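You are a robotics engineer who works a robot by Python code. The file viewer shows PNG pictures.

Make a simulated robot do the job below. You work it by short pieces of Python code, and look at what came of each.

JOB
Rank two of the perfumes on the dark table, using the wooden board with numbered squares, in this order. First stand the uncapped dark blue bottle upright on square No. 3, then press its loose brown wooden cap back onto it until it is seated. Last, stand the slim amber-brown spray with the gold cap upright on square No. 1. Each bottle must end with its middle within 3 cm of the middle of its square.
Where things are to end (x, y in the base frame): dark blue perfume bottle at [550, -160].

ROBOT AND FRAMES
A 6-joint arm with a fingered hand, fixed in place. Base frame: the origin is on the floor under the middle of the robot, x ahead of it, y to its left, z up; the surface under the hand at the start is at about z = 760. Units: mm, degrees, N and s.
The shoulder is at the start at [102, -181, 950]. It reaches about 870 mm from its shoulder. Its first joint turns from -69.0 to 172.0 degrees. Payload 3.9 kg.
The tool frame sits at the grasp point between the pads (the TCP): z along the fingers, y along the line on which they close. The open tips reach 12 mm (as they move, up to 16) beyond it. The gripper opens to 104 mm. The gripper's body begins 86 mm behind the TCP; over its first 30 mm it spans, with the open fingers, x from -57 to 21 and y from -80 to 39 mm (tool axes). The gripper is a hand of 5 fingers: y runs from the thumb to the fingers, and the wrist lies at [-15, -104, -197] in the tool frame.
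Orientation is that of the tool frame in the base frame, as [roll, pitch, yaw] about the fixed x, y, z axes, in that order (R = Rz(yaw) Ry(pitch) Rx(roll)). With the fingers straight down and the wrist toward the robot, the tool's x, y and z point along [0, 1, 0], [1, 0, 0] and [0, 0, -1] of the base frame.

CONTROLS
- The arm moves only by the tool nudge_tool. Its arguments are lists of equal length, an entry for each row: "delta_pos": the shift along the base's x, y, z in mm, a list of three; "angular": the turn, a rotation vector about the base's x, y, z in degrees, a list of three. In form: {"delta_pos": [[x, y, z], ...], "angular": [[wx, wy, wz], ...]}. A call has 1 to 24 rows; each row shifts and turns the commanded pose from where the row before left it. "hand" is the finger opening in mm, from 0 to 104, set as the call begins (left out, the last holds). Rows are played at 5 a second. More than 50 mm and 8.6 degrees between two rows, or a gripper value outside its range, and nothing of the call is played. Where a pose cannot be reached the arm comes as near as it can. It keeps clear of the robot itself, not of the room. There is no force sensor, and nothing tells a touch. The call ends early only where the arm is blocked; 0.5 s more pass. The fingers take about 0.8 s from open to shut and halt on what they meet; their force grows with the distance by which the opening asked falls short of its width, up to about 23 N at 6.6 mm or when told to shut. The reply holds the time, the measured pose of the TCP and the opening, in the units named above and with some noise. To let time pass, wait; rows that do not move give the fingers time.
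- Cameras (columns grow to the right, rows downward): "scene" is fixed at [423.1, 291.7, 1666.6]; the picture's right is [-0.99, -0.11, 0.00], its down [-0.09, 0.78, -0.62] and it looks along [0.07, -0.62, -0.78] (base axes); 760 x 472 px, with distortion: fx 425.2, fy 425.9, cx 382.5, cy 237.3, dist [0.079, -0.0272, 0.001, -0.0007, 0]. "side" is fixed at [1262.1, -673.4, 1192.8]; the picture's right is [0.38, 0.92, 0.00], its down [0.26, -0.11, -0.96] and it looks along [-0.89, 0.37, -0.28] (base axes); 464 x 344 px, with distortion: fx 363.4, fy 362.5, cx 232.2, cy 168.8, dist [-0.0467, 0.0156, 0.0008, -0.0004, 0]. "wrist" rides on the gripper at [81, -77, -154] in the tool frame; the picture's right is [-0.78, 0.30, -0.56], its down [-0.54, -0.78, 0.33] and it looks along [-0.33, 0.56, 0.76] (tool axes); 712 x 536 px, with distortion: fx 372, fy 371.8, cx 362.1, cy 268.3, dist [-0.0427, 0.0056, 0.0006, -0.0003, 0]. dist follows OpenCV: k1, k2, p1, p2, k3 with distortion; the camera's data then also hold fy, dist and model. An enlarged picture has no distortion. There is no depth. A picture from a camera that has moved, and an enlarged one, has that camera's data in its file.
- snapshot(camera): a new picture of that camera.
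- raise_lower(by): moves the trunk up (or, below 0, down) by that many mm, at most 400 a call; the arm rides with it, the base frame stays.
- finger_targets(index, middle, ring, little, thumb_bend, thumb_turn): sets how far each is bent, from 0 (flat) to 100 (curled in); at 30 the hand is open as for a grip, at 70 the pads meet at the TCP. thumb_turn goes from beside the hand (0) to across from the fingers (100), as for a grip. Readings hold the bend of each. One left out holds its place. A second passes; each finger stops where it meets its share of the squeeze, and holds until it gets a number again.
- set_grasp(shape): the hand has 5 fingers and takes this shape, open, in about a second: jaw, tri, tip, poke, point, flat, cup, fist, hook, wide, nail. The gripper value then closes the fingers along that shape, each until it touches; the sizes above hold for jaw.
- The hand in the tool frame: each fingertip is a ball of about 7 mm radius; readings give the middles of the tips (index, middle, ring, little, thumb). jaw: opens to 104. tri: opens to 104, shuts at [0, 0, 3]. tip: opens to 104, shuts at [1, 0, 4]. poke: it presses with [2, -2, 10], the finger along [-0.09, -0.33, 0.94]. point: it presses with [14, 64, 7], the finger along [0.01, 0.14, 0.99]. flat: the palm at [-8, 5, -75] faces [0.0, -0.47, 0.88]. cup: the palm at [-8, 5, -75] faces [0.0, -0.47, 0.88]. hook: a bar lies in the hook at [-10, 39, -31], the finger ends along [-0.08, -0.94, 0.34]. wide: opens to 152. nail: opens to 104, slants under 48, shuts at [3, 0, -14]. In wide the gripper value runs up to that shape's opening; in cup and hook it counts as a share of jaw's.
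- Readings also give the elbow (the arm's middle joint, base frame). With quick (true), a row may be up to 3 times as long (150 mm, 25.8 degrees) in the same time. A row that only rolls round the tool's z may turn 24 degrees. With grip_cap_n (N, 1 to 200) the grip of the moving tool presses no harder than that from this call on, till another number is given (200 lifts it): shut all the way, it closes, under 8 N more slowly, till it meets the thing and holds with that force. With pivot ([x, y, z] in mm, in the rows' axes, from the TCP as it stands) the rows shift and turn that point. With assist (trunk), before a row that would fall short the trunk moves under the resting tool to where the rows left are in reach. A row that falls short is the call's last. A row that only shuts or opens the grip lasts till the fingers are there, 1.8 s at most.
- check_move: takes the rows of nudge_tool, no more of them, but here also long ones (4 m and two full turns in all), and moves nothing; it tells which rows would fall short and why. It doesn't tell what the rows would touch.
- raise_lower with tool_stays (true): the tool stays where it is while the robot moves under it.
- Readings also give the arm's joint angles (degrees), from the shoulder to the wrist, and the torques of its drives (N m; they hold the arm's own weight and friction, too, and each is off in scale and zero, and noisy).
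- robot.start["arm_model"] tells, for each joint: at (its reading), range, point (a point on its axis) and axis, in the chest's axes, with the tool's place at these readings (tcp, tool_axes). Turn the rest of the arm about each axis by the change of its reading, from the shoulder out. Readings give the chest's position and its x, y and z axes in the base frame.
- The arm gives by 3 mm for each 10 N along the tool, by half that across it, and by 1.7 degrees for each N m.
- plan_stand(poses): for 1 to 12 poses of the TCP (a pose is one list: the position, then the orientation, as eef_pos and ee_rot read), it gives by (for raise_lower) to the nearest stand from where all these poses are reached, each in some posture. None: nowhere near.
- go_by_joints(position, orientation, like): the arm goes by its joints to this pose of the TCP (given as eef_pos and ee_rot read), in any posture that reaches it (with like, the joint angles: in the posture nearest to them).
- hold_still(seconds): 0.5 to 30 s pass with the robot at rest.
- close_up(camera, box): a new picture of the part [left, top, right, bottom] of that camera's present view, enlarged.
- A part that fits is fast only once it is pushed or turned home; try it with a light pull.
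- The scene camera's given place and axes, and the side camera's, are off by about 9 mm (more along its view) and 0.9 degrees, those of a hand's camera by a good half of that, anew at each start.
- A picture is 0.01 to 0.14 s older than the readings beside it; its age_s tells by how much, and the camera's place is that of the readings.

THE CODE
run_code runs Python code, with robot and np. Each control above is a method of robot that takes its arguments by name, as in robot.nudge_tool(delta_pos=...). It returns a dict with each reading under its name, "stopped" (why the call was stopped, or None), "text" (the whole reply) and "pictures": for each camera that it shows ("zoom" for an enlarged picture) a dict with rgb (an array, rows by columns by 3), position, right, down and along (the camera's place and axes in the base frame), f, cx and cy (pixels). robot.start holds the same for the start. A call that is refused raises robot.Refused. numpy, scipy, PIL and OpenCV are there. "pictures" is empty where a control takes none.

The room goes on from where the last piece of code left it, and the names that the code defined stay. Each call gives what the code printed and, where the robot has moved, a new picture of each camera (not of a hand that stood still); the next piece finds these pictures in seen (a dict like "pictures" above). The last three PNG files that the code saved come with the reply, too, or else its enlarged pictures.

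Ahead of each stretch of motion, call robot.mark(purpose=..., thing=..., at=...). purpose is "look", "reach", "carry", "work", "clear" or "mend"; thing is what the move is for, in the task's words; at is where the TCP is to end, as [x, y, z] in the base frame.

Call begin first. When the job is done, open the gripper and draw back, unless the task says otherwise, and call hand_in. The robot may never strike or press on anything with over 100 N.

Request:
begin()

```text
The code runs in /workdir/runs/start0.
time_s: 0.0
eef_pos: [404.8, -456.7, 1036.9]
ee_rot: [-179.9, -0.1, 90.0]
finger_gap: 103.4
shape: jaw
bend: [30.0, 30.0, 30.0, 30.0, 30.0, 97.0]
fingertips: [[6.3, 57.9, 2.2], [-10.4, 58.4, 3.2], [-27.8, 58.9, 0.3], [-42.8, 57.3, -19.2], [-0.1, -58.4, 2.9]]
joint angles: [66.5, 105.4, 0.0, 113.5, 107.5, -92.1, 22.5]
joint torques: [3.74, 9.79, 0.15, -2.56, -0.92, 0.7, 0.04]
elbow: [62.7, -497.5, 1033.7]
trunk travel left (down, up): [-84.0, 373.0]
chest position: [67.0, -3.8, 963.5]
chest axes: [[0.9351, 0.0016, -0.3543], [-0.0002, 1.0, 0.004], [0.3544, -0.0037, 0.9351]]
at 0 s; pictures: scene, wrist, side
```

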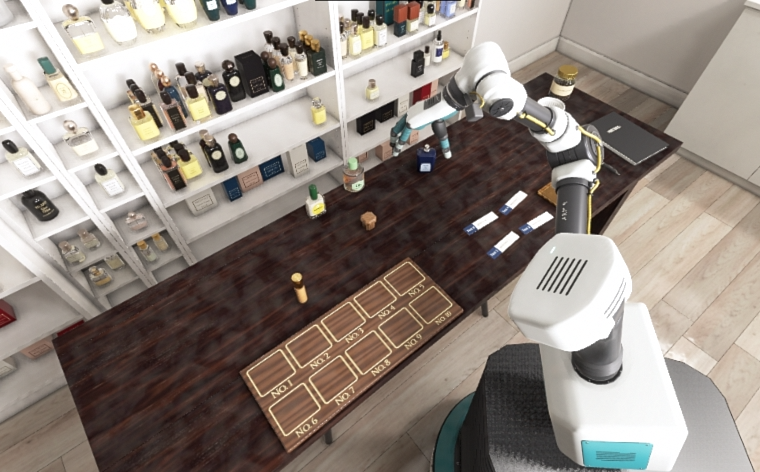

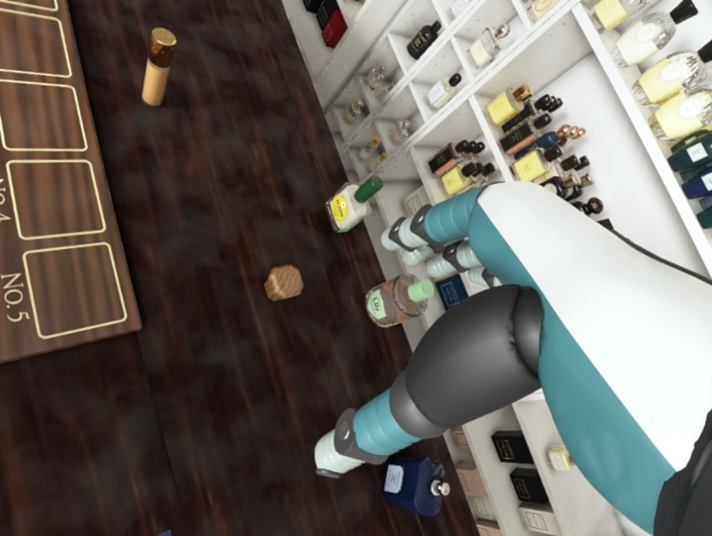

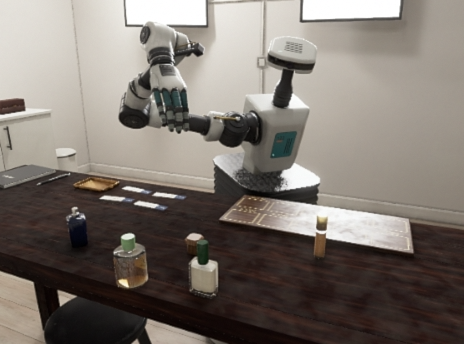

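```python
print(robot.start.keys())
for k,v in robot.start.items():
    if k not in('pictures',): print(k, v)
for c,p in robot.start['pictures'].items():
    print(c,{k:(v if k!='rgb' else v.shape) for k,v in p.items()})
```

```text
dict_keys(['stopped', 'text', 'time_s', 'eef_pos', 'ee_rot', 'finger_gap', 'shape', 'bend', 'fingertips', 'joint angles', 'joint torques', 'elbow', 'trunk travel left (down, up)', 'chest position', 'chest axes', 'pictures', 'arm_model'])
stopped None
text time_s: 0.0
eef_pos: [404.8, -456.7, 1036.9]
ee_rot: [-179.9, -0.1, 90.0]
finger_gap: 103.4
shape: jaw
bend: [30.0, 30.0, 30.0, 30.0, 30.0, 97.0]
fingertips: [[6.3, 57.9, 2.2], [-10.4, 58.4, 3.2], [-27.8, 58.9, 0.3], [-42.8, 57.3, -19.2], [-0.1, -58.4, 2.9]]
joint angles: [66.5, 105.4, 0.0, 113.5, 107.5, -92.1, 22.5]
joint torques: [3.74, 9.79, 0.15, -2.56, -0.92, 0.7, 0.04]
elbow: [62.7, -497.5, 1033.7]
trunk travel left (down, up): [-84.0, 373.0]
chest position: [67.0, -3.8, 963.5]
chest axes: [[0.9351, 0.0016, -0.3543], [-0.0002, 1.0, 0.004], [0.3544, -0.0037, 0.9351]]
time_s 0.0
eef_pos [404.8, -456.7, 1036.9]
ee_rot [-179.9, -0.1, 90.0]
finger_gap 103.4
shape jaw
bend [30.0, 30.0, 30.0, 30.0, 30.0, 97.0]
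fingertips [[6.3, 57.9, 2.2], [-10.4, 58.4, 3.2], [-27.8, 58.9, 0.3], [-42.8, 57.3, -19.2], [-0.1, -58.4, 2.9]]
joint angles [66.5, 105.4, 0.0, 113.5, 107.5, -92.1, 22.5]
joint torques [3.74, 9.79, 0.15, -2.56, -0.92, 0.7, 0.04]
elbow [62.7, -497.5, 1033.7]
trunk travel left (down, up) [-84.0, 373.0]
chest position [67.0, -3.8, 963.5]
chest axes [[0.9351, 0.0016, -0.3543], [-0.0002, 1.0, 0.004], [0.3544, -0.0037, 0.9351]]
arm_model {'at': [66.5, 105.39, 0.0, 113.47, 107.46, -92.12, 22.48], 'range': [[-66.0, 170.0], [-23.0, 147.0], [0.0, 0.0], [2.0, 144.0], [-164.0, 164.0], [-115.0, 115.0], [-172.0, 172.0]], 'point': [[37.7, -107.8, 0.9], [37.6, -177.5, 1.2], [13.2, -273.1, 12.0], [-31.7, -496.2, 64.7], [11.1, -485.1, 156.0], [118.7, -462.5, 340.9], [165.2, -462.8, 311.6]], 'axis': [[-0.0014, -1.0, 0.0037], [-0.3969, -0.0029, -0.9179], [0.0, 0.0, 0.0], [-0.8846, 0.2682, 0.3816], [0.4616, 0.3863, 0.7986], [0.2017, -0.9223, 0.3296], [0.8462, -0.0054, -0.5329]], 'slides': [False, False, False, False, False, False, False], 'tcp': [286.4, -448.8, 193.5], 'tool_axes': [[0.0022, 1.0, -0.0066], [0.9348, 0.0003, 0.3551], [0.3551, -0.0069, -0.9348]]}
scene {'position': array([ 423.1,  291.7, 1666.6]), 'right': array([-0.9937, -0.1117,  0.    ]), 'down': array([-0.0872,  0.7762, -0.6245]), 'along': array([ 0.0697, -0.6206, -0.781 ]), 'f': 425.2, 'cx': 382.5, 'cy': 237.3, 'fy': 425.9, 'dist': array([ 0.079 , -0.0272,  0.001 , -0.0007,  0.    ]), 'model': 'radial', 'age_s': 0.077, 'rgb': (472, 760, 3)}
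wrist {'position': array([ 328.1, -375. , 1189.4]), 'right': array([ 0.2977, -0.7765,  0.5554]), 'down': array([-0.7769, -0.5351, -0.3318]), 'along': array([ 0.5549, -0.3327, -0.7625]), 'f': 372.0, 'cx': 362.1, 'cy': 268.3, 'fy': 371.8, 'dist': array([-0.0427,  0.0056,  0.0006, -0.0003,  0.    ]), 'model': 'radial', 'age_s': 0.024, 'rgb': (536, 712, 3)}
side {'position': array([1262.1, -673.4, 1192.8]), 'right': array([0.3839, 0.9234, 0.    ]), 'down': array([ 0.2629, -0.1093, -0.9586]), 'along': array([-0.8851,  0.368 , -0.2847]), 'f': 363.4, 'cx': 232.2, 'cy': 168.8, 'fy': 362.5, 'dist': array([-0.0467,  0.0156,  0.0008, -0.0004,  0.    ]), 'model': 'radial', 'age_s': 0.042, 'rgb': (344, 464, 3)}
at 0 s; pictures: none, as the robot has not moved
```

```python
Z={}
r=robot.close_up(camera='scene',box=[320,120,460,240]); Z['s1']=r['pictures']['zoom']
r=robot.close_up(camera='scene',box=[230,240,480,460]); Z['s2']=r['pictures']['zoom']
r=robot.close_up(camera='side',box=[50,190,230,310]); Z['d1']=r['pictures']['zoom']
for c,p in Z.items():
    print(c,{k:(v if k!='rgb' else v.shape) for k,v in p.items()})
```

```text
s1 {'position': array([ 423.1,  291.7, 1666.6]), 'right': array([-0.9937, -0.1117,  0.    ]), 'down': array([-0.0872,  0.7762, -0.6245]), 'along': array([ 0.0697, -0.6206, -0.781 ]), 'f': 1685.7, 'cx': 350.2, 'cy': 462.0, 'age_s': 0.077, 'rgb': (473, 760, 3)}
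s2 {'position': array([ 423.1,  291.7, 1666.6]), 'right': array([-0.9937, -0.1117,  0.    ]), 'down': array([-0.0872,  0.7762, -0.6245]), 'along': array([ 0.0697, -0.6206, -0.781 ]), 'f': 933.7, 'cx': 438.9, 'cy': -5.8, 'age_s': 0.077, 'rgb': (473, 760, 3)}
d1 {'position': array([1262.1, -673.4, 1192.8]), 'right': array([0.3839, 0.9234, 0.    ]), 'down': array([ 0.2629, -0.1093, -0.9586]), 'along': array([-0.8851,  0.368 , -0.2847]), 'f': 922.0, 'cx': 469.5, 'cy': -35.3, 'age_s': 0.042, 'rgb': (348, 464, 3)}
at 0 s; pictures: 002_zoom.png, 003_zoom.png, 004_zoom.png
```

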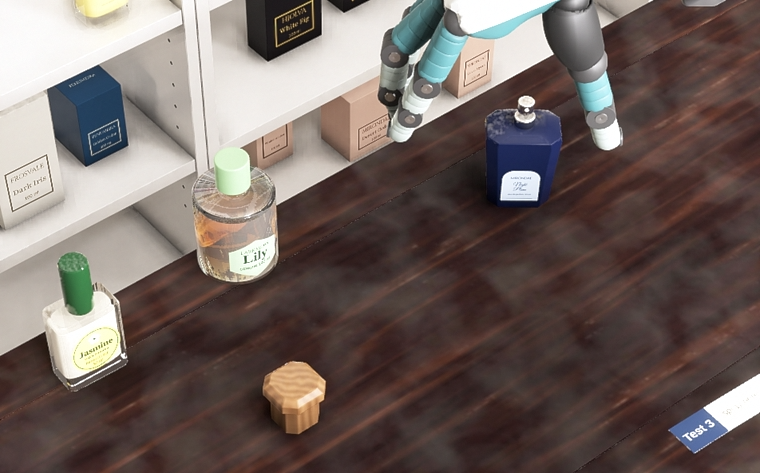

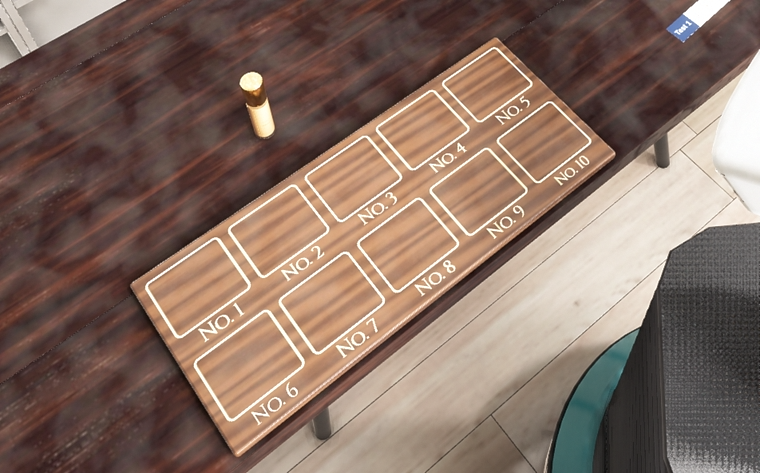

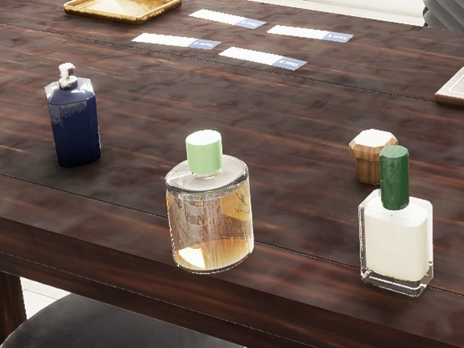

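```python
from PIL import Image, ImageDraw
import cv2
def zoom(cam,box):
    return robot.close_up(camera=cam,box=box)['pictures']['zoom']
def save(p,name,scale=1):
    im=Image.fromarray(p['rgb'] if isinstance(p,dict) else p)
    if scale!=1: im=im.resize((int(im.width*scale),int(im.height*scale)),Image.LANCZOS)
    im.save(name)
Z['sb']=zoom('scene',[395,130,458,180])
Z['wb']=zoom('wrist',[360,436,480,530])
Z['db']=zoom('side',[45,198,115,255])
for k in ['sb','wb','db']:
    p=Z[k];print(k,p['f'],p['cx'],p['cy'],p['rgb'].shape)
```

```text
sb 4050.6 -37.9 1016.0 (473, 760, 3)
wb 2025.4 32.5 -921.0 (539, 712, 3)
db 2179.6 1153.5 -176.4 (348, 464, 3)
at 0 s; pictures: 005_zoom.png, 006_zoom.png, 007_zoom.png
```

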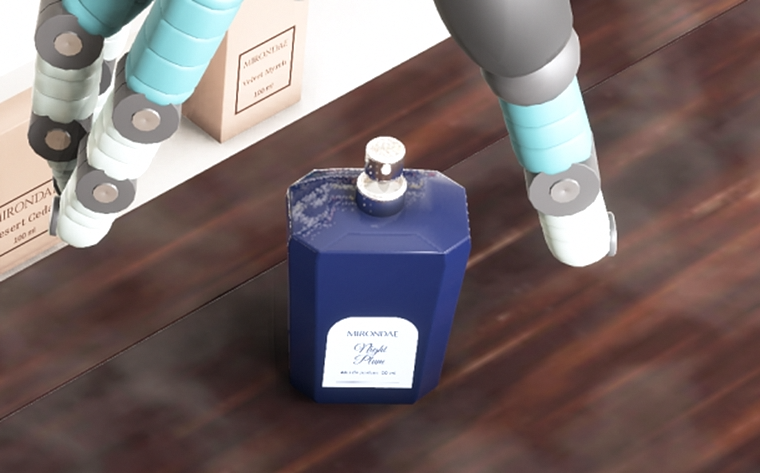

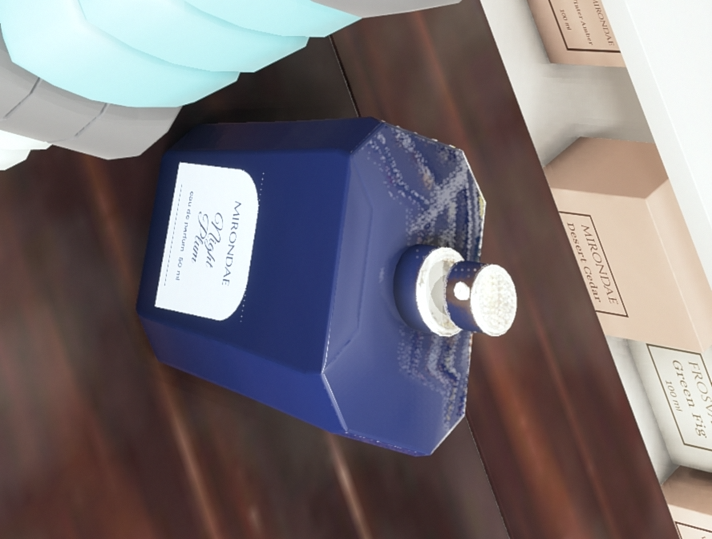

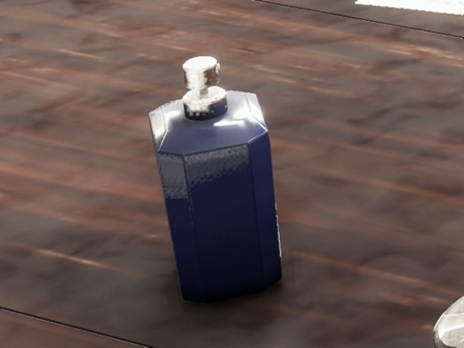

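```python
Z['sc']=zoom('scene',[340,202,396,238])
Z['wc']=zoom('wrist',[240,250,328,316])
Z['dc']=zoom('side',[160,220,230,272])
for k in ['sc','wc','dc']:
    p=Z[k];print(k,p['f'],p['cx'],p['cy'],p['rgb'].shape)
```

```text
sc 5586.2 570.4 463.2 (473, 760, 3)
wc 2989.0 985.8 150.9 (539, 712, 3)
dc 2396.4 478.3 -338.3 (348, 464, 3)
at 0 s; pictures: 008_zoom.png, 009_zoom.png, 010_zoom.png
```

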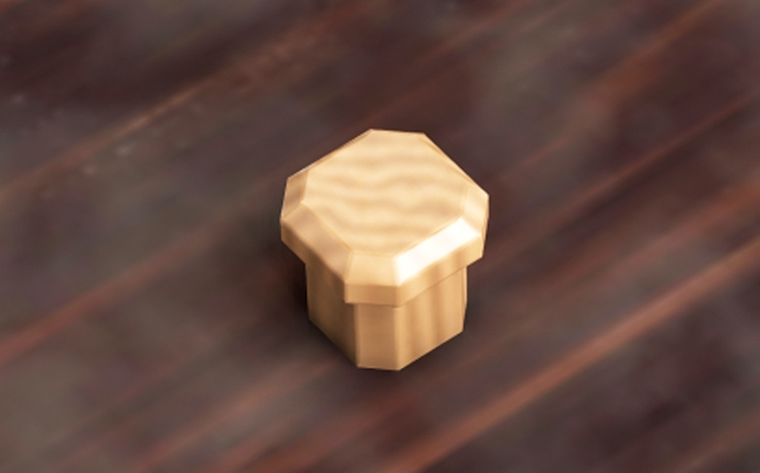

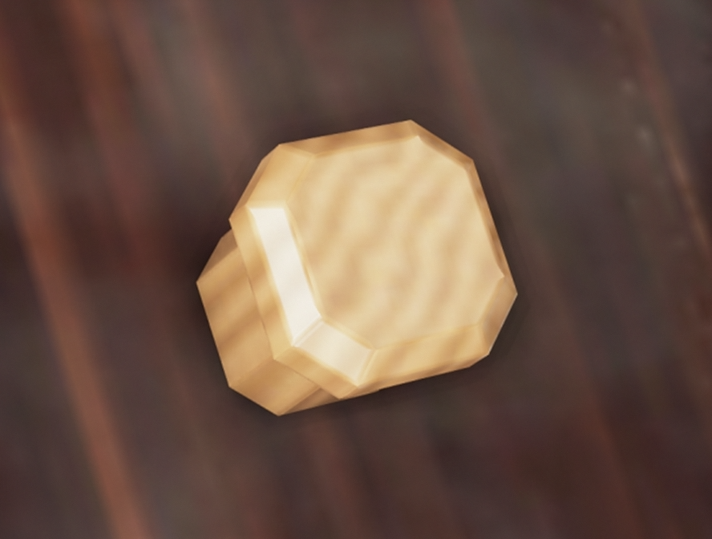

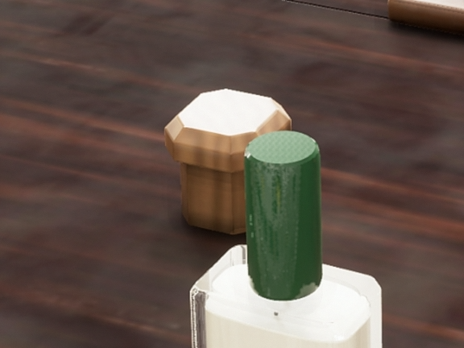

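```python
Z['sa']=zoom('scene',[265,266,335,310])
Z['wa']=zoom('wrist',[100,20,220,112])
Z['da']=zoom('side',[285,208,355,262])
for k in ['sa','wa','da']:
    p=Z[k];print(k,p['f'],p['cx'],p['cy'],p['rgb'].shape)
```

```text
sa 4586.8 1264.7 -307.0 (473, 760, 3)
wa 2007.8 1479.8 1395.3 (539, 712, 3)
da 2309.9 -329.6 -250.4 (348, 464, 3)
at 0 s; pictures: 011_zoom.png, 012_zoom.png, 013_zoom.png
```

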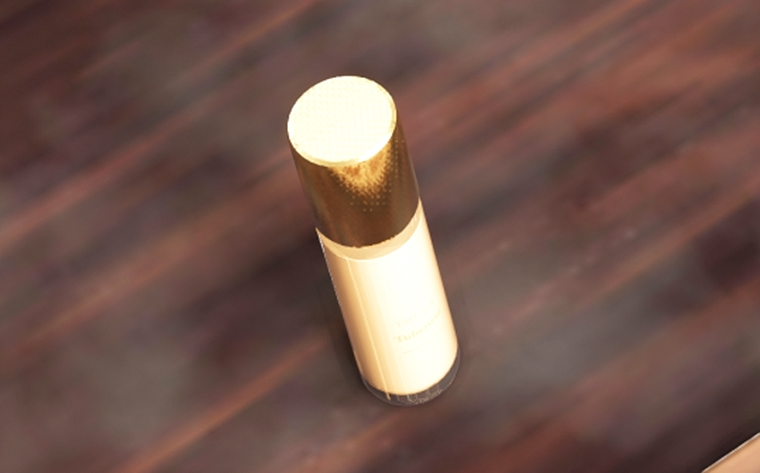

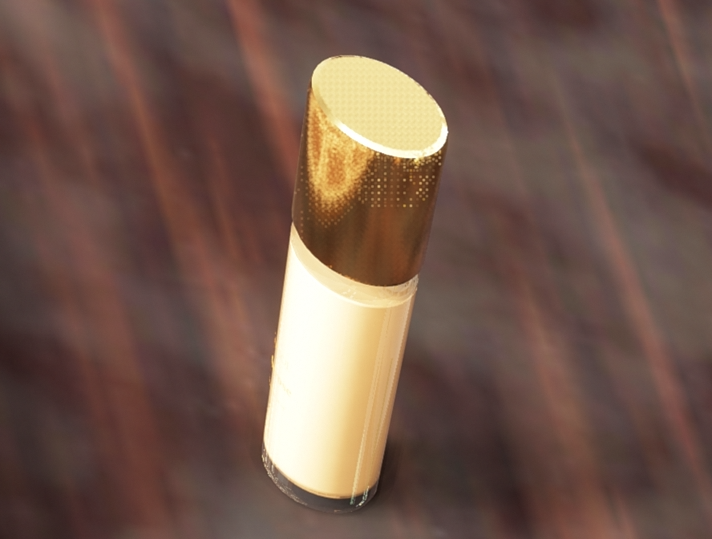

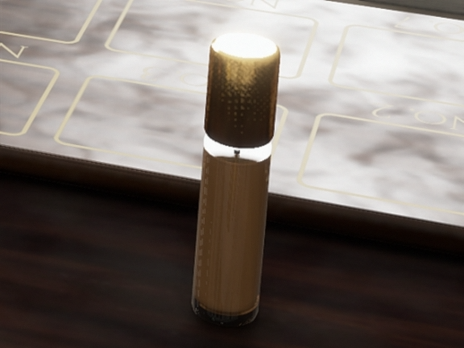

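```python
from scipy.spatial.transform import Rotation as Rot
def ray(p,u,v):
    if 'dist' in p and p.get('dist') is not None:
        K=np.array([[p['f'],0,p['cx']],[0,p.get('fy',p['f']),p['cy']],[0,0,1]])
        x,y=cv2.undistortPoints(np.array([[[u,v]]],float),K,np.array(p['dist'],float))[0,0]
    else:
        x=(u-p['cx'])/p['f']; y=(v-p['cy'])/p['f']
    d=x*np.array(p['right'])+y*np.array(p['down'])+np.array(p['along'])
    return np.array(p['position'],float),d/np.linalg.norm(d)
def proj(p,X):
    X=np.atleast_2d(np.array(X,float))-p['position']
    c=np.stack([X@p['right'],X@p['down'],X@p['along']],1)
    if 'dist' in p and p.get('dist') is not None:
        K=np.array([[p['f'],0,p['cx']],[0,p.get('fy',p['f']),p['cy']],[0,0,1]])
        return cv2.projectPoints(c,np.zeros(3),np.zeros(3),K,np.array(p['dist'],float))[0][:,0]
    return np.stack([c[:,0]/c[:,2]*p['f']+p['cx'],c[:,1]/c[:,2]*p['f']+p['cy']],1)
def tri(obs):
    A=np.zeros((3,3));b=np.zeros(3);rs=[ray(*o) for o in obs]
    for o,d in rs:
        M=np.eye(3)-np.outer(d,d);A+=M;b+=M@o
    X=np.linalg.solve(A,b)
    return X,[round(float(np.linalg.norm(np.cross(X-o,d))),1) for o,d in rs]
def onz(p,u,v,z):
    o,d=ray(p,u,v);return o+d*(z-o[2])/d[2]
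np.set_printoptions(precision=1,suppress=True)
print('nozzle',tri([(Z['sb'],385,149),(Z['wb'],495,300),(Z['db'],200,63)]))
print('captop',tri([(Z['sc'],385,195),(Z['wc'],400,243),(Z['dc'],228,112)]))
print('amber top',tri([(Z['sa'],342,119),(Z['wa'],380,106),(Z['da'],245,45)]))
Z['sB1']=zoom('scene',[232,335,382,460])
Z['sB2']=zoom('scene',[330,250,470,365])
Z['wB']=zoom('wrist',[0,130,260,370])
```

```text
nozzle (array([ 396.1, -710.6,  857.3]), [8.2, 6.9, 6.3])
captop (array([ 539.4, -462.4,  804.5]), [6.9, 4.5, 5.3])
amber top (array([ 667. , -210.1,  868.9]), [5.0, 3.1, 3.7])
at 0 s; pictures: 014_zoom.png, 015_zoom.png, 016_zoom.png
```

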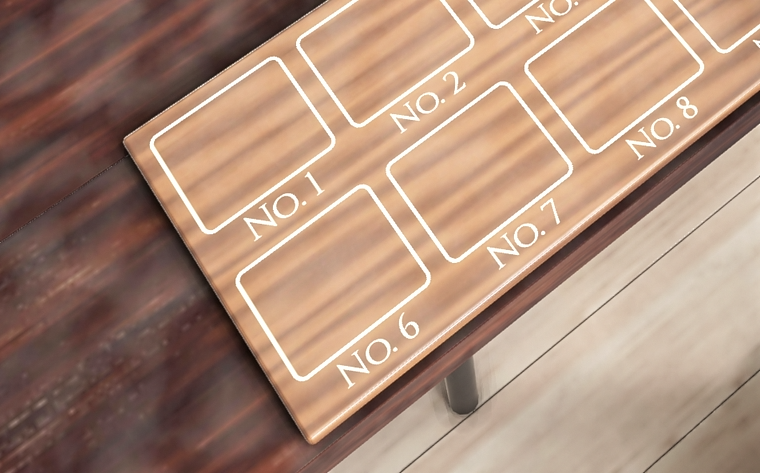

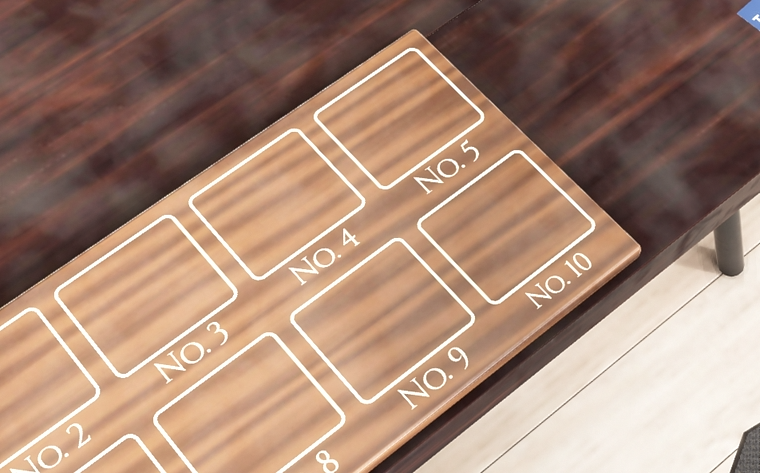

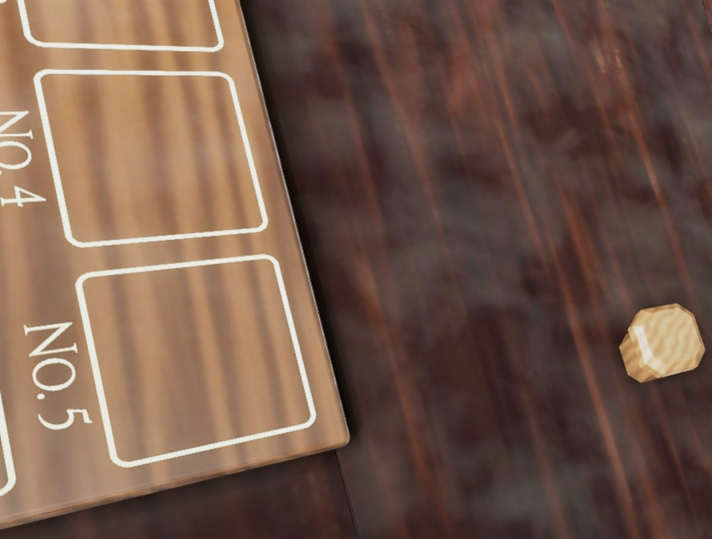

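```python
Z['dB']=zoom('side',[210,180,330,260])
Z['dB2']=zoom('side',[310,190,425,270])
Z['dH']=zoom('side',[140,80,210,140])
```

```text
at 0 s; pictures: 017_zoom.png, 018_zoom.png, 019_zoom.png
```

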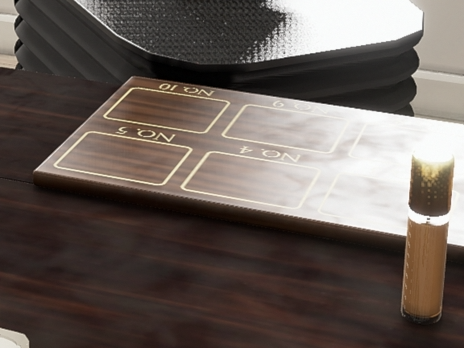

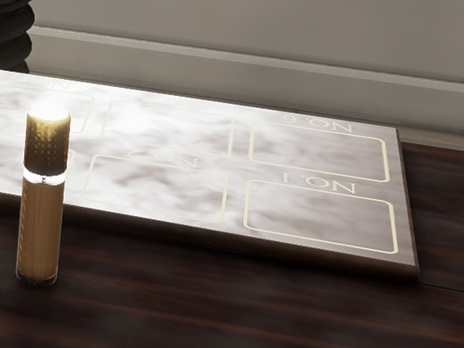

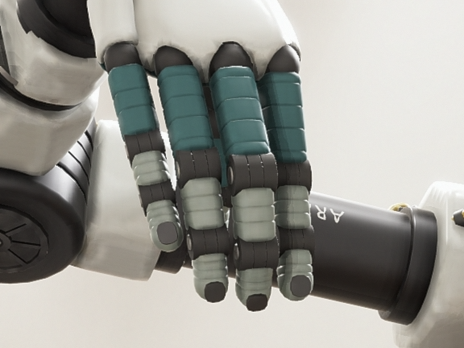

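```python
Z['wB2']=zoom('wrist',[0,0,200,170])
Z['wO']=zoom('wrist',[310,165,450,335])
Z['sO']=zoom('scene',[295,145,385,225])
```

```text
at 0 s; pictures: 020_zoom.png, 021_zoom.png, 022_zoom.png
```

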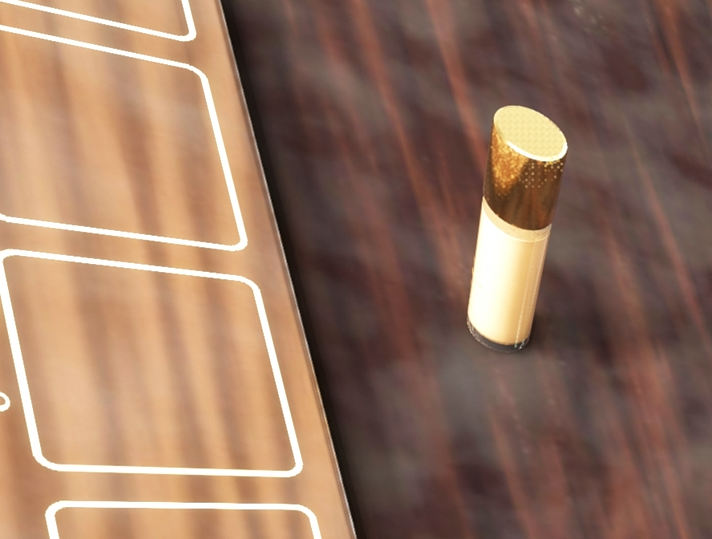

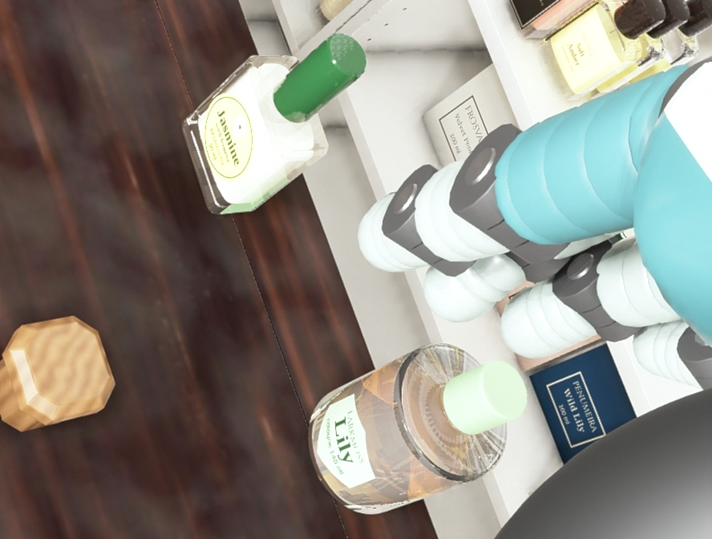

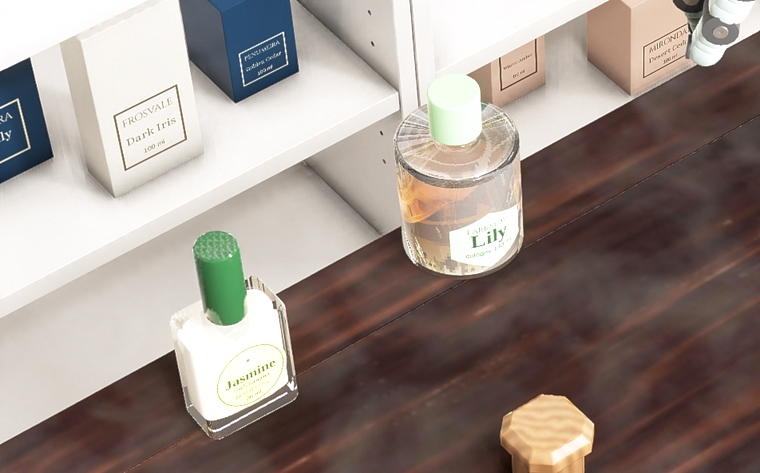

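```python
from scipy.optimize import least_squares
S0=robot.start
def toolR(r): return Rot.from_euler('xyz',r['ee_rot'],degrees=True).as_matrix()
def tips(r): return np.array(r['fingertips'])@toolR(r).T+np.array(r['eef_pos'])
camof={'s':'scene','w':'wrist','d':'side'}
POSE={k:S0 for k in Z}
def corr(p,c,r=None):
    # c: 6 params (dpos, rotvec deg); for wrist in tool frame
    dp=np.array(c[:3]);w=np.radians(c[3:6])
    if r is not None:
        R=toolR(r);dp=R@dp;w=R@w
    M=Rot.from_rotvec(w).as_matrix()
    q=dict(p);q['position']=np.array(p['position'])+dp
    for k in('right','down','along'):q[k]=M@np.array(p[k])
    return q
# board obs: (pic, square, corner, u,v)
bo=[]
def addsq(pic,n,**kw):
    for c,uv in kw.items(): bo.append((pic,n,c,uv))
addsq('sB1',1,L=(152,143),T=(276,58),R=(334,144),B=(207,233))
addsq('sB1',6,L=(238,279),T=(364,185),R=(429,280),B=(300,380))
addsq('sB1',7,L=(388,168),T=(505,82),R=(572,170),B=(454,262))
addsq('sB2',3,L=(56,292),T=(169,215),R=(237,295),B=(123,377))
addsq('sB2',4,L=(190,201),T=(297,129),R=(364,203),B=(258,279))
addsq('sB2',5,L=(315,116),T=(414,48),R=(483,118),B=(385,188))
addsq('sB2',10,L=(419,223),T=(518,150),R=(594,227),B=(495,303))
addsq('wB',4,B=(38,73),L=(230,75),T=(265,228),R=(75,243))
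addsq('wB',5,B=(80,277),L=(274,258),T=(313,422),R=(121,464))
addsq('wB2',3,B=(3,254),L=(254,280),T=(299,472),R=(43,465))
addsq('wB2',2,L=(201,69),T=(243,246))
addsq('dB',5,R=(87,132),B=(193,148),L=(163,185),T=(54,166))
addsq('dB',4,R=(210,152),B=(319,169),L=(298,208),T=(182,189))
addsq('dB',10,R=(131,88),B=(230,102),L=(205,133),T=(104,117))
addsq('dB2',1,R=(249,180),B=(393,203),L=(396,252),T=(245,226))
addsq('dB2',6,R=(251,122),B=(384,139),L=(387,181),T=(251,159))
pts={'nozzle':[('sb',385,149),('wb',495,300),('db',200,63)],
 'cap':[('sc',385,195),('wc',400,243),('dc',228,112)],
 'amber':[('sa',342,119),('wa',380,106),('da',245,45)],
 'jas':[('sO',216,245),('wO',345,56),('dc',283,147)],
 'lily':[('sO',454,90),('wO',504,389),('d1',203,137)]}
def sqpt(b,n,c=None):
    x,y,z,yaw,w,h,px,py=b
    i=(n-1)%5;j=(n-1)//5
    a=(2-i)*px; f=-j*py
    if c: 
        a+={'L':1,'B':1,'T':-1,'R':-1}[c]*w/2; f+={'L':1,'T':1,'B':-1,'R':-1}[c]*h/2
    t=np.radians(yaw)
    return np.array([x+f*np.cos(t)-a*np.sin(t),y+f*np.sin(t)+a*np.cos(t),z])
T0=tips(S0)
known=[('sb',T0[4],(578,240),1.5),('sb',T0[0],(84,222),1.5),('dH',T0[0],(295,283),1.5),('dH',T0[1],(254,292),1.5),('dH',T0[2],(211,283),1.5),('wO',T0[0],(392,236),1.0)]
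for k,X,uv,s in known: print(k,proj(Z[k],X),uv)
def unpack(x):
    C={'s':x[0:6],'d':x[6:12],'w':x[12:18]}
    return C,x[18:26],{n:x[26+3*i:29+3*i] for i,n in enumerate(pts)}
def P(k,C): return corr(Z[k],C[k[0]],POSE[k] if k[0]=='w' else None)
def err(p,X,uv):
    return (proj(p,X)[0]-uv)/p['f']*((X-p['position'])@p['along'])
def res(x):
    C,b,Q=unpack(x);o=[]
    PP={k:P(k,C) for k in Z}
    for k,s in(('s',1),('d',1),('w',.55)):
        o+=list(C[k][:3]/(6*s))+list(C[k][3:]/(.55*s))
    for k,n,c,uv in bo:o+=list(err(PP[k],sqpt(b,n,c),uv)/0.8)
    for n in pts:
        for k,u,v in pts[n]:o+=list(err(PP[k],Q[n],(u,v))/0.5)
    for k,X,uv,s in known:o+=list(err(PP[k],X,uv)/s)
    return np.array(o)
x0=np.r_[np.zeros(18),[550,-160,775,-25,90,80,105,110],np.concatenate([tri([(Z[k],u,v) for k,u,v in pts[n]])[0] for n in pts])]
sol=least_squares(res,x0)
C,b,Q=unpack(sol.x)
np.set_printoptions(precision=2,suppress=True)
print(C,b,Q,sep='\n');print(np.sqrt(np.mean(sol.fun**2)));print(sol.fun[-42:])
print('sq3',sqpt(b,3),'sq1',sqpt(b,1))
cov=np.linalg.inv(sol.jac.T@sol.jac);print(np.sqrt(np.diag(cov))[18:])
```

```text
sb [[641.3 254. ]] (578, 240)
sb [[146.4 233.8]] (84, 222)
dH [[309.4 306.5]] (295, 283)
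dH [[269.2 312.3]] (254, 292)
dH [[226.2 308.6]] (211, 283)
wO [[367.2 258.5]] (392, 236)
{'s': array([-2.39,  2.48,  8.7 ,  0.41,  0.48, -0.49]), 'd': array([-11.5 ,   4.43,  -4.79,  -0.21,  -0.43,  -0.27]), 'w': array([ 1.26, -4.23,  3.48,  0.1 , -0.03, -0.09])}
[ 551.89 -155.93  772.81  -45.05   79.8    64.8    94.23   95.02]
{'nozzle': array([ 385.69, -706.72,  851.62]), 'cap': array([ 530.99, -459.73,  797.8 ]), 'amber': array([ 660.92, -208.23,  861.82]), 'jas': array([ 682.84, -488.55,  866.43]), 'lily': array([ 593.7 , -610.6 ,  859.79])}
0.7276667745791754
[ 0.3   0.04 -0.21 -0.37 -0.29 -0.18 -0.12 -0.93 -1.07 -0.25 -0.3   0.3
  0.73  0.5   0.79 -0.14  0.46 -0.14  0.44  1.11  0.97 -0.53 -0.3  -0.
 -0.25  0.12  0.39  0.46  0.39  0.02  0.18  0.11  0.79 -0.25  0.3   0.11
  0.31 -0.69  0.08  0.67 -0.18  0.3 ]
sq3 [ 551.89 -155.93  772.81] sq1 [685.28 -22.78 772.81]
[1.52 1.52 1.5  0.19 0.4  0.36 0.41 0.52 1.3  1.5  1.24 1.14 0.9  1.38
 1.62 1.46 1.2  1.52 1.13 1.2  1.35 1.2  1.23]
at 0 s; pictures: none, as the robot has not moved
```

```python
PP={k:P(k,C) for k in Z}
def T(*obs): return tri([(PP[k],u,v) for k,u,v in obs])
print('bottle shoulder')
for a,c in [((318,251),(352,152)),((442,254),(323,372)),((289,237),(378,120)),((470,238),(338,433)),((288,189),(464,150)),((466,189),(430,455)),((315,169),(486,203)),((439,171),(465,415))]:
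    print(T(('sb',*a),('wb',*c)))
print('bottom')
for a,c in [((315,403),(165,155)),((414,404),(137,310)),((438,385),(160,360))]:
    print(T(('sb',*a),('wb',*c)))
print('collar top',T(('sb',381,187),('wb',443,290),('db',204,97)))
print('cap: outer ring top edge')
for a,c in [((396,284),(230,219)),((485,236),(273,358)),((346,284),(277,146))]:
    print(T(('sc',*a),('wc',*c)))
for k,name in (('sc','a.png'),('wc','b.png'),('dc','c.png')):
    im=Z[k]['rgb']
    box={'sc':(250,110,520,390),'wc':(180,100,540,430),'dc':(140,70,330,260)}[k]
    s={'sc':4,'wc':3,'dc':5}[k]
    Image.fromarray(im).crop(box).resize(((box[2]-box[0])*s,(box[3]-box[1])*s),Image.BICUBIC).save(name)
```

```text
bottle shoulder
(array([ 403.77, -684.71,  827.76]), [0.1, 0.1])
(array([ 364.82, -691.43,  824.39]), [0.0, 0.0])
(array([ 412.84, -692.82,  825.05]), [0.4, 0.4])
(array([ 356.15, -695.7 ,  827.62]), [0.5, 0.5])
(array([ 414.88, -717.49,  824.56]), [0.5, 0.5])
(array([ 358.51, -719.77,  827.56]), [0.2, 0.2])
(array([ 406.63, -723.57,  827.89]), [0.1, 0.1])
(array([ 367.44, -725.76,  829.13]), [0.3, 0.3])
bottom
(array([ 399.82, -689.18,  759.55]), [0.2, 0.2])
(array([ 367.84, -690.47,  761.34]), [0.3, 0.3])
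(array([ 360.45, -698.54,  763.02]), [0.3, 0.3])
collar top (array([ 385.68, -706.79,  837.  ]), [0.4, 0.2, 0.2])
cap: outer ring top edge
(array([ 524.75, -438.76,  792.09]), [1.8, 1.8])
(array([ 508.34, -453.19,  793.29]), [1.2, 1.2])
(array([ 536.45, -438.41,  793.08]), [0.1, 0.1])
at 0 s; pictures: a.png, b.png, c.png
```

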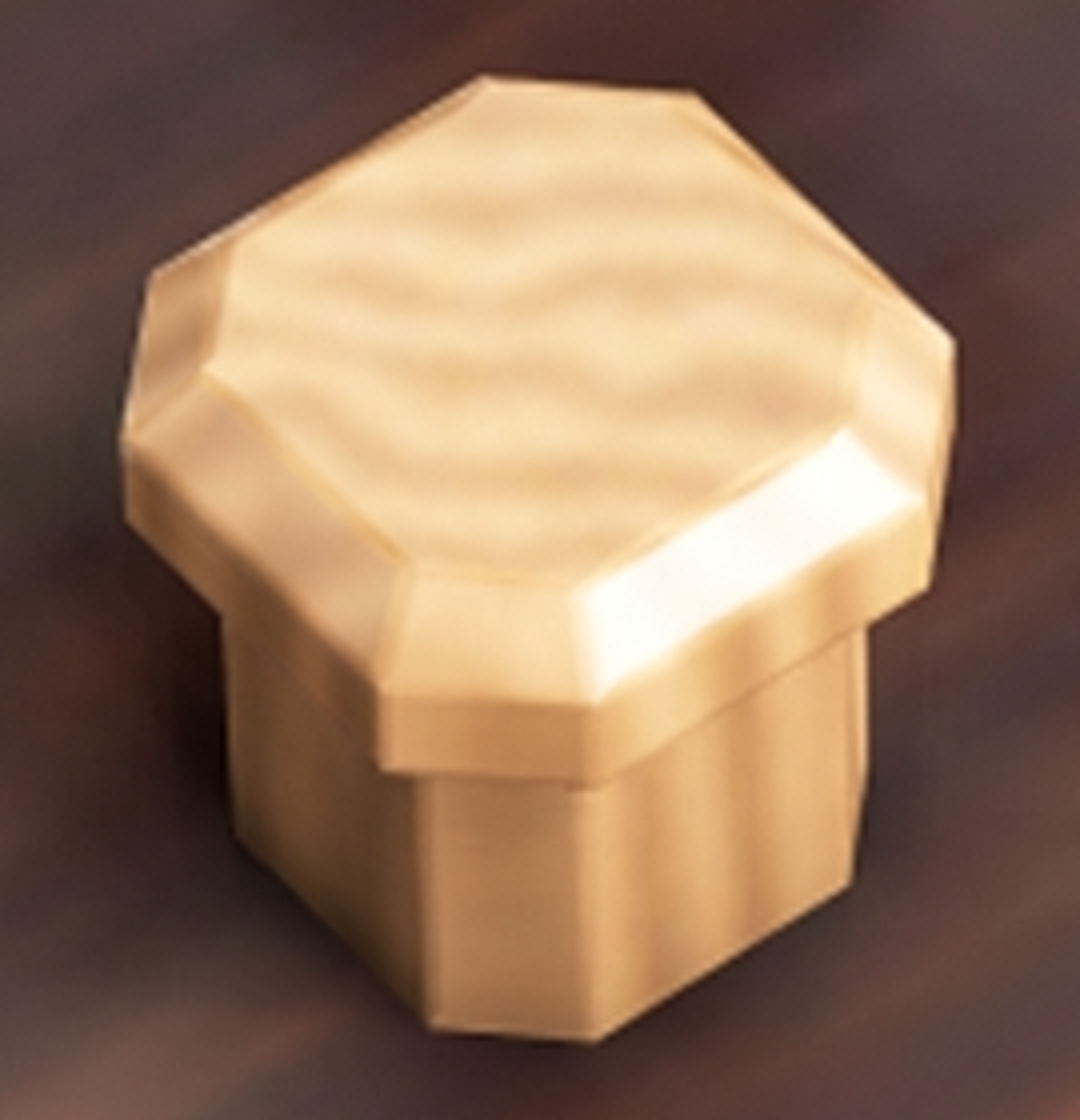

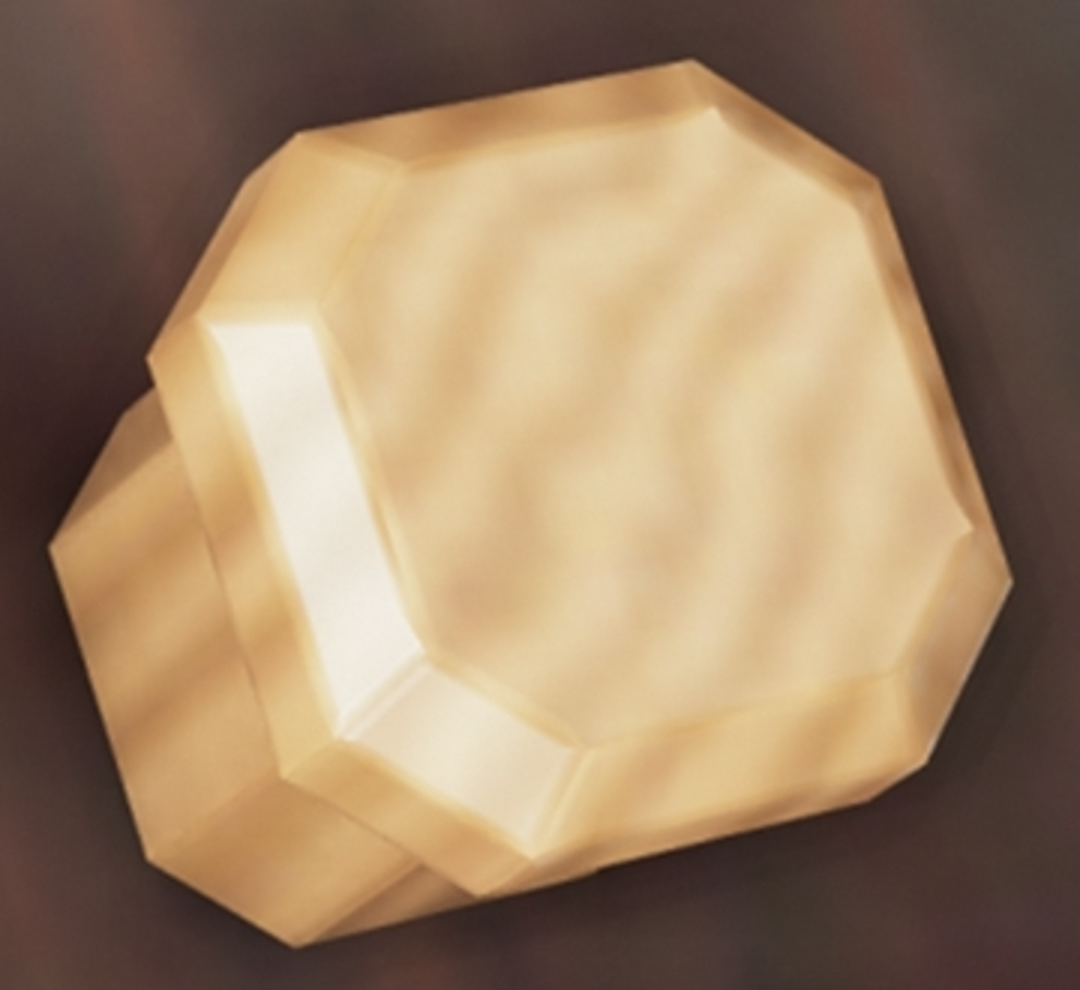

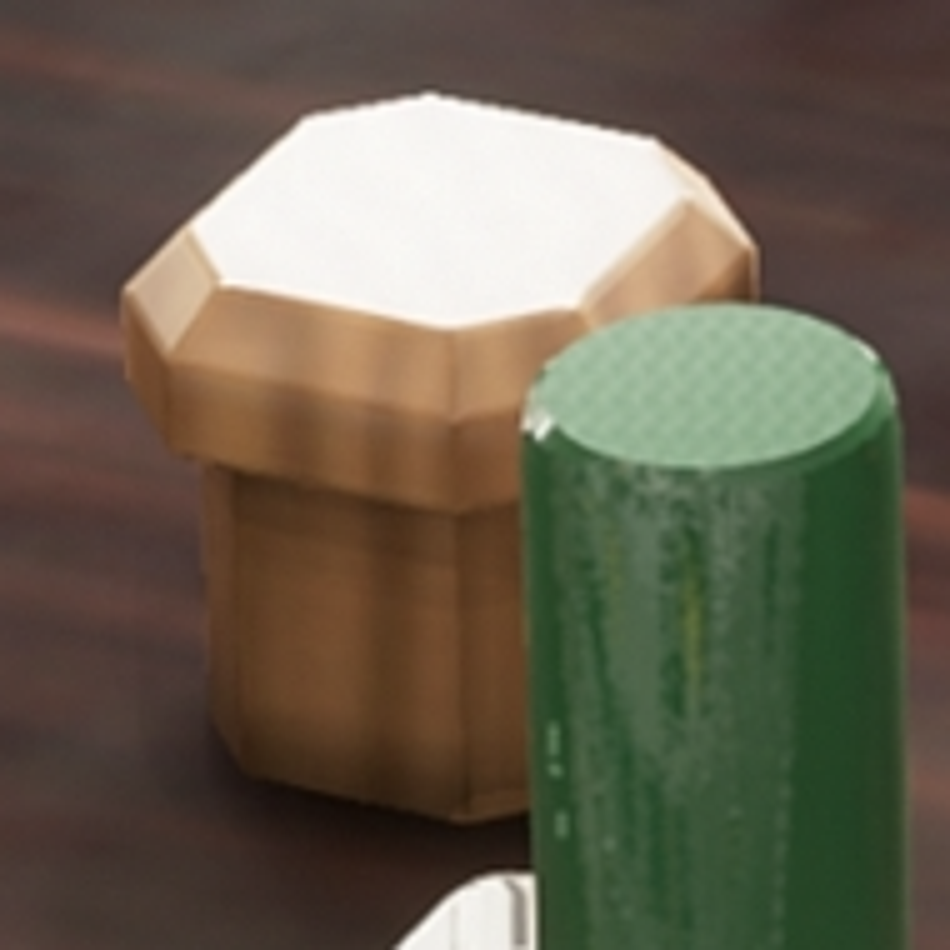

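```python
def octa(cx,cy,z,yaw,a,bb,ch):
    v=np.array([[a,bb-ch],[a-ch,bb],[-a+ch,bb],[-a,bb-ch],[-a,-bb+ch],[-a+ch,-bb],[a-ch,-bb],[a,-bb+ch]])
    t=np.radians(yaw);M=np.array([[np.cos(t),-np.sin(t)],[np.sin(t),np.cos(t)]])
    return np.c_[v@M.T+[cx,cy],np.full(8,z)]
def cv(k,uv):
    box,s={'sc':((250,110),4),'wc':((180,100),3),'dc':((140,70),5)}[k]
    return np.array([(uv[0]+.5)/s-.5+box[0],(uv[1]+.5)/s-.5+box[1]])
co=[('sc',0,[(235,835),(430,1030),(598,1043),(852,882)]),('sc',1,[(127,520),(382,770),(598,782),(930,588)]),
('sc',2,[(122,438),(380,690),(597,702),(925,500),(955,343),(152,272)]),('sc',3,[(208,368),(412,565),(578,590),(845,428),(235,238)]),
('wc',0,[(48,545),(147,858),(297,947)]),('wc',1,[(147,358),(283,775),(480,896),(245,183)]),('wc',2,[(200,318),(337,738),(533,858),(927,762),(1013,580),(879,180),(694,59),(298,133)]),
('wc',3,[(318,312),(424,655),(582,750),(972,527),(714,107),(398,165)]),
('dc',3,[(222,285),(450,329),(578,305),(690,197),(655,139),(430,93),(305,118),(188,228)]),('dc',1,[(168,452),(455,514)]),('dc',2,[(165,358),(455,420),(123,292)]),('dc',0,[(245,773),(465,823)])]
def caprings(x):
    cx,cy,yaw,z0,z1,z2,z3,a0,a1,a3,k=x
    return [octa(cx,cy,z,yaw,a,a,a*k) for z,a in((z0,a0),(z1,a1),(z2,a1),(z3,a3))]
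def rc(x):
    R=caprings(x);o=[]
    for k,r,l in co:
        pr=proj(PP[k],R[r]);dep=(R[r][0]-PP[k]['position'])@PP[k]['along']
        for uv in l:
            d=pr-cv(k,uv);o+=list(d[np.argmin((d**2).sum(1))]*dep/PP[k]['f'])
    return np.array(o)
sc_=least_squares(rc,[531,-460,-45,760,786,793,798,15,19,15,.45])
capm=sc_.x;print(capm,np.sqrt(np.mean(sc_.fun**2)))
bo2=[('sb',1,[(318,251),(442,254),(289,237),(470,238),(288,189),(466,189),(315,169),(439,171)]),('wb',1,[(352,152),(323,372),(378,120),(338,433),(464,150),(430,455),(486,203),(465,415)]),
('sb',0,[(315,403),(414,404),(438,385)]),('wb',0,[(165,155),(137,310),(160,360)]),('db',1,[(157,152),(183,156),(249,144),(268,131),(149,113),(256,94)]),('db',0,[(184,299),(205,303),(264,291),(281,278)])]
def botrings(x):
    cx,cy,yaw,z0,z1,a0,b0,a1,b1,c0,c1=x
    return [octa(cx,cy,z0,yaw,a0,b0,c0),octa(cx,cy,z1,yaw,a1,b1,c1)]
def rb(x):
    R=botrings(x);o=[]
    for k,r,l in bo2:
        pr=proj(PP[k],R[r]);dep=(R[r][0]-PP[k]['position'])@PP[k]['along']
        for uv in l:
            d=pr-uv;o+=list(d[np.argmin((d**2).sum(1))]*dep/PP[k]['f'])
    return np.array(o)
sb_=least_squares(rb,[385.7,-706.7,5,760,826,25,17,28,19,7,8])
botm=sb_.x;print(botm,np.sqrt(np.mean(sb_.fun**2)))
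# widths
for k,u1,u2,X in (('sb',365,405,[385.7,-706.7,850]),('sb',356,406,[385.7,-706.7,836]),('da',209,280,[661,-208,855]),('da',192,259,[661,-208,765])):
    print(k,(u2-u1)/PP[k]['f']*((np.array(X)-PP[k]['position'])@PP[k]['along']))
print('amber bottom',T(('sa',411,362),('wa',321,468),('da',225,312)))
print('amber capline',T(('sa',369,207),('wa',356,240),('da',238,135)))
print('collar base',T(('sb',381,201),('wb',424,289),('db',205,109)))
```

```text
[ 531.07 -459.64  -45.11  760.42  786.83  793.63  798.04   14.82   18.89
   15.06    0.42] 0.14647114802792788
[ 385.58 -706.79    5.15  761.7   826.35   24.1    18.12   28.11   19.92
    7.99    8.25] 0.4397424615415229
sb 12.469216008665143
sb 15.722352863044676
da 24.22373386165409
da 23.62284361056475
amber bottom (array([ 661.46, -208.39,  760.09]), [0.6, 0.8, 0.6])
amber capline (array([ 660.6 , -207.92,  828.08]), [0.2, 0.4, 0.4])
collar base (array([ 385.19, -706.9 ,  831.55]), [0.6, 0.2, 0.4])
at 0 s; pictures: none, as the robot has not moved
```

```python
def Rpsi(psi): return Rot.from_euler('xyz',[180,0,psi+90],degrees=True)
poses=[[386,-707,900,180,0,5],[386,-707,805,180,0,5],[552,-156,900,180,0,45],[552,-156,818,180,0,45],[531,-460,790,180,0,45],[552,-156,930,180,0,45],[661,-208,815,180,0,90],[685,-23,828,180,0,100]]
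print(robot.plan_stand(poses=poses)['text'])
cur=np.array(S0['eef_pos']);curR=Rot.from_euler('xyz',S0['ee_rot'],degrees=True)
dp=[];an=[]
for p in poses:
    R=Rot.from_euler('xyz',p[3:],degrees=True)
    dp.append(list(np.array(p[:3])-cur));an.append(list(np.degrees((R*curR.inv()).as_rotvec())));cur=np.array(p[:3],float);curR=R
print(robot.check_move(delta_pos=dp,angular=an)['text'])
```

```text
by: None
would fall short: row 1, 2, 3, 4, 5, 6, 7, 8 (row 1: the arm can't take that pose from this posture; short by 275.0 mm and 82.0 degrees; the last pose is in reach with the trunk moved by 300.0 mm; with assist the robot looks for a place from which the rows are in reach)
fingertips at the last pose, as now bent (base frame): [[740.0, -6.0, 828.0], [744.0, -23.0, 827.0], [747.0, -39.0, 831.0], [748.0, -55.0, 850.0], [626.0, -32.0, 828.0]]
at 0 s; pictures: scene, wrist, side
```

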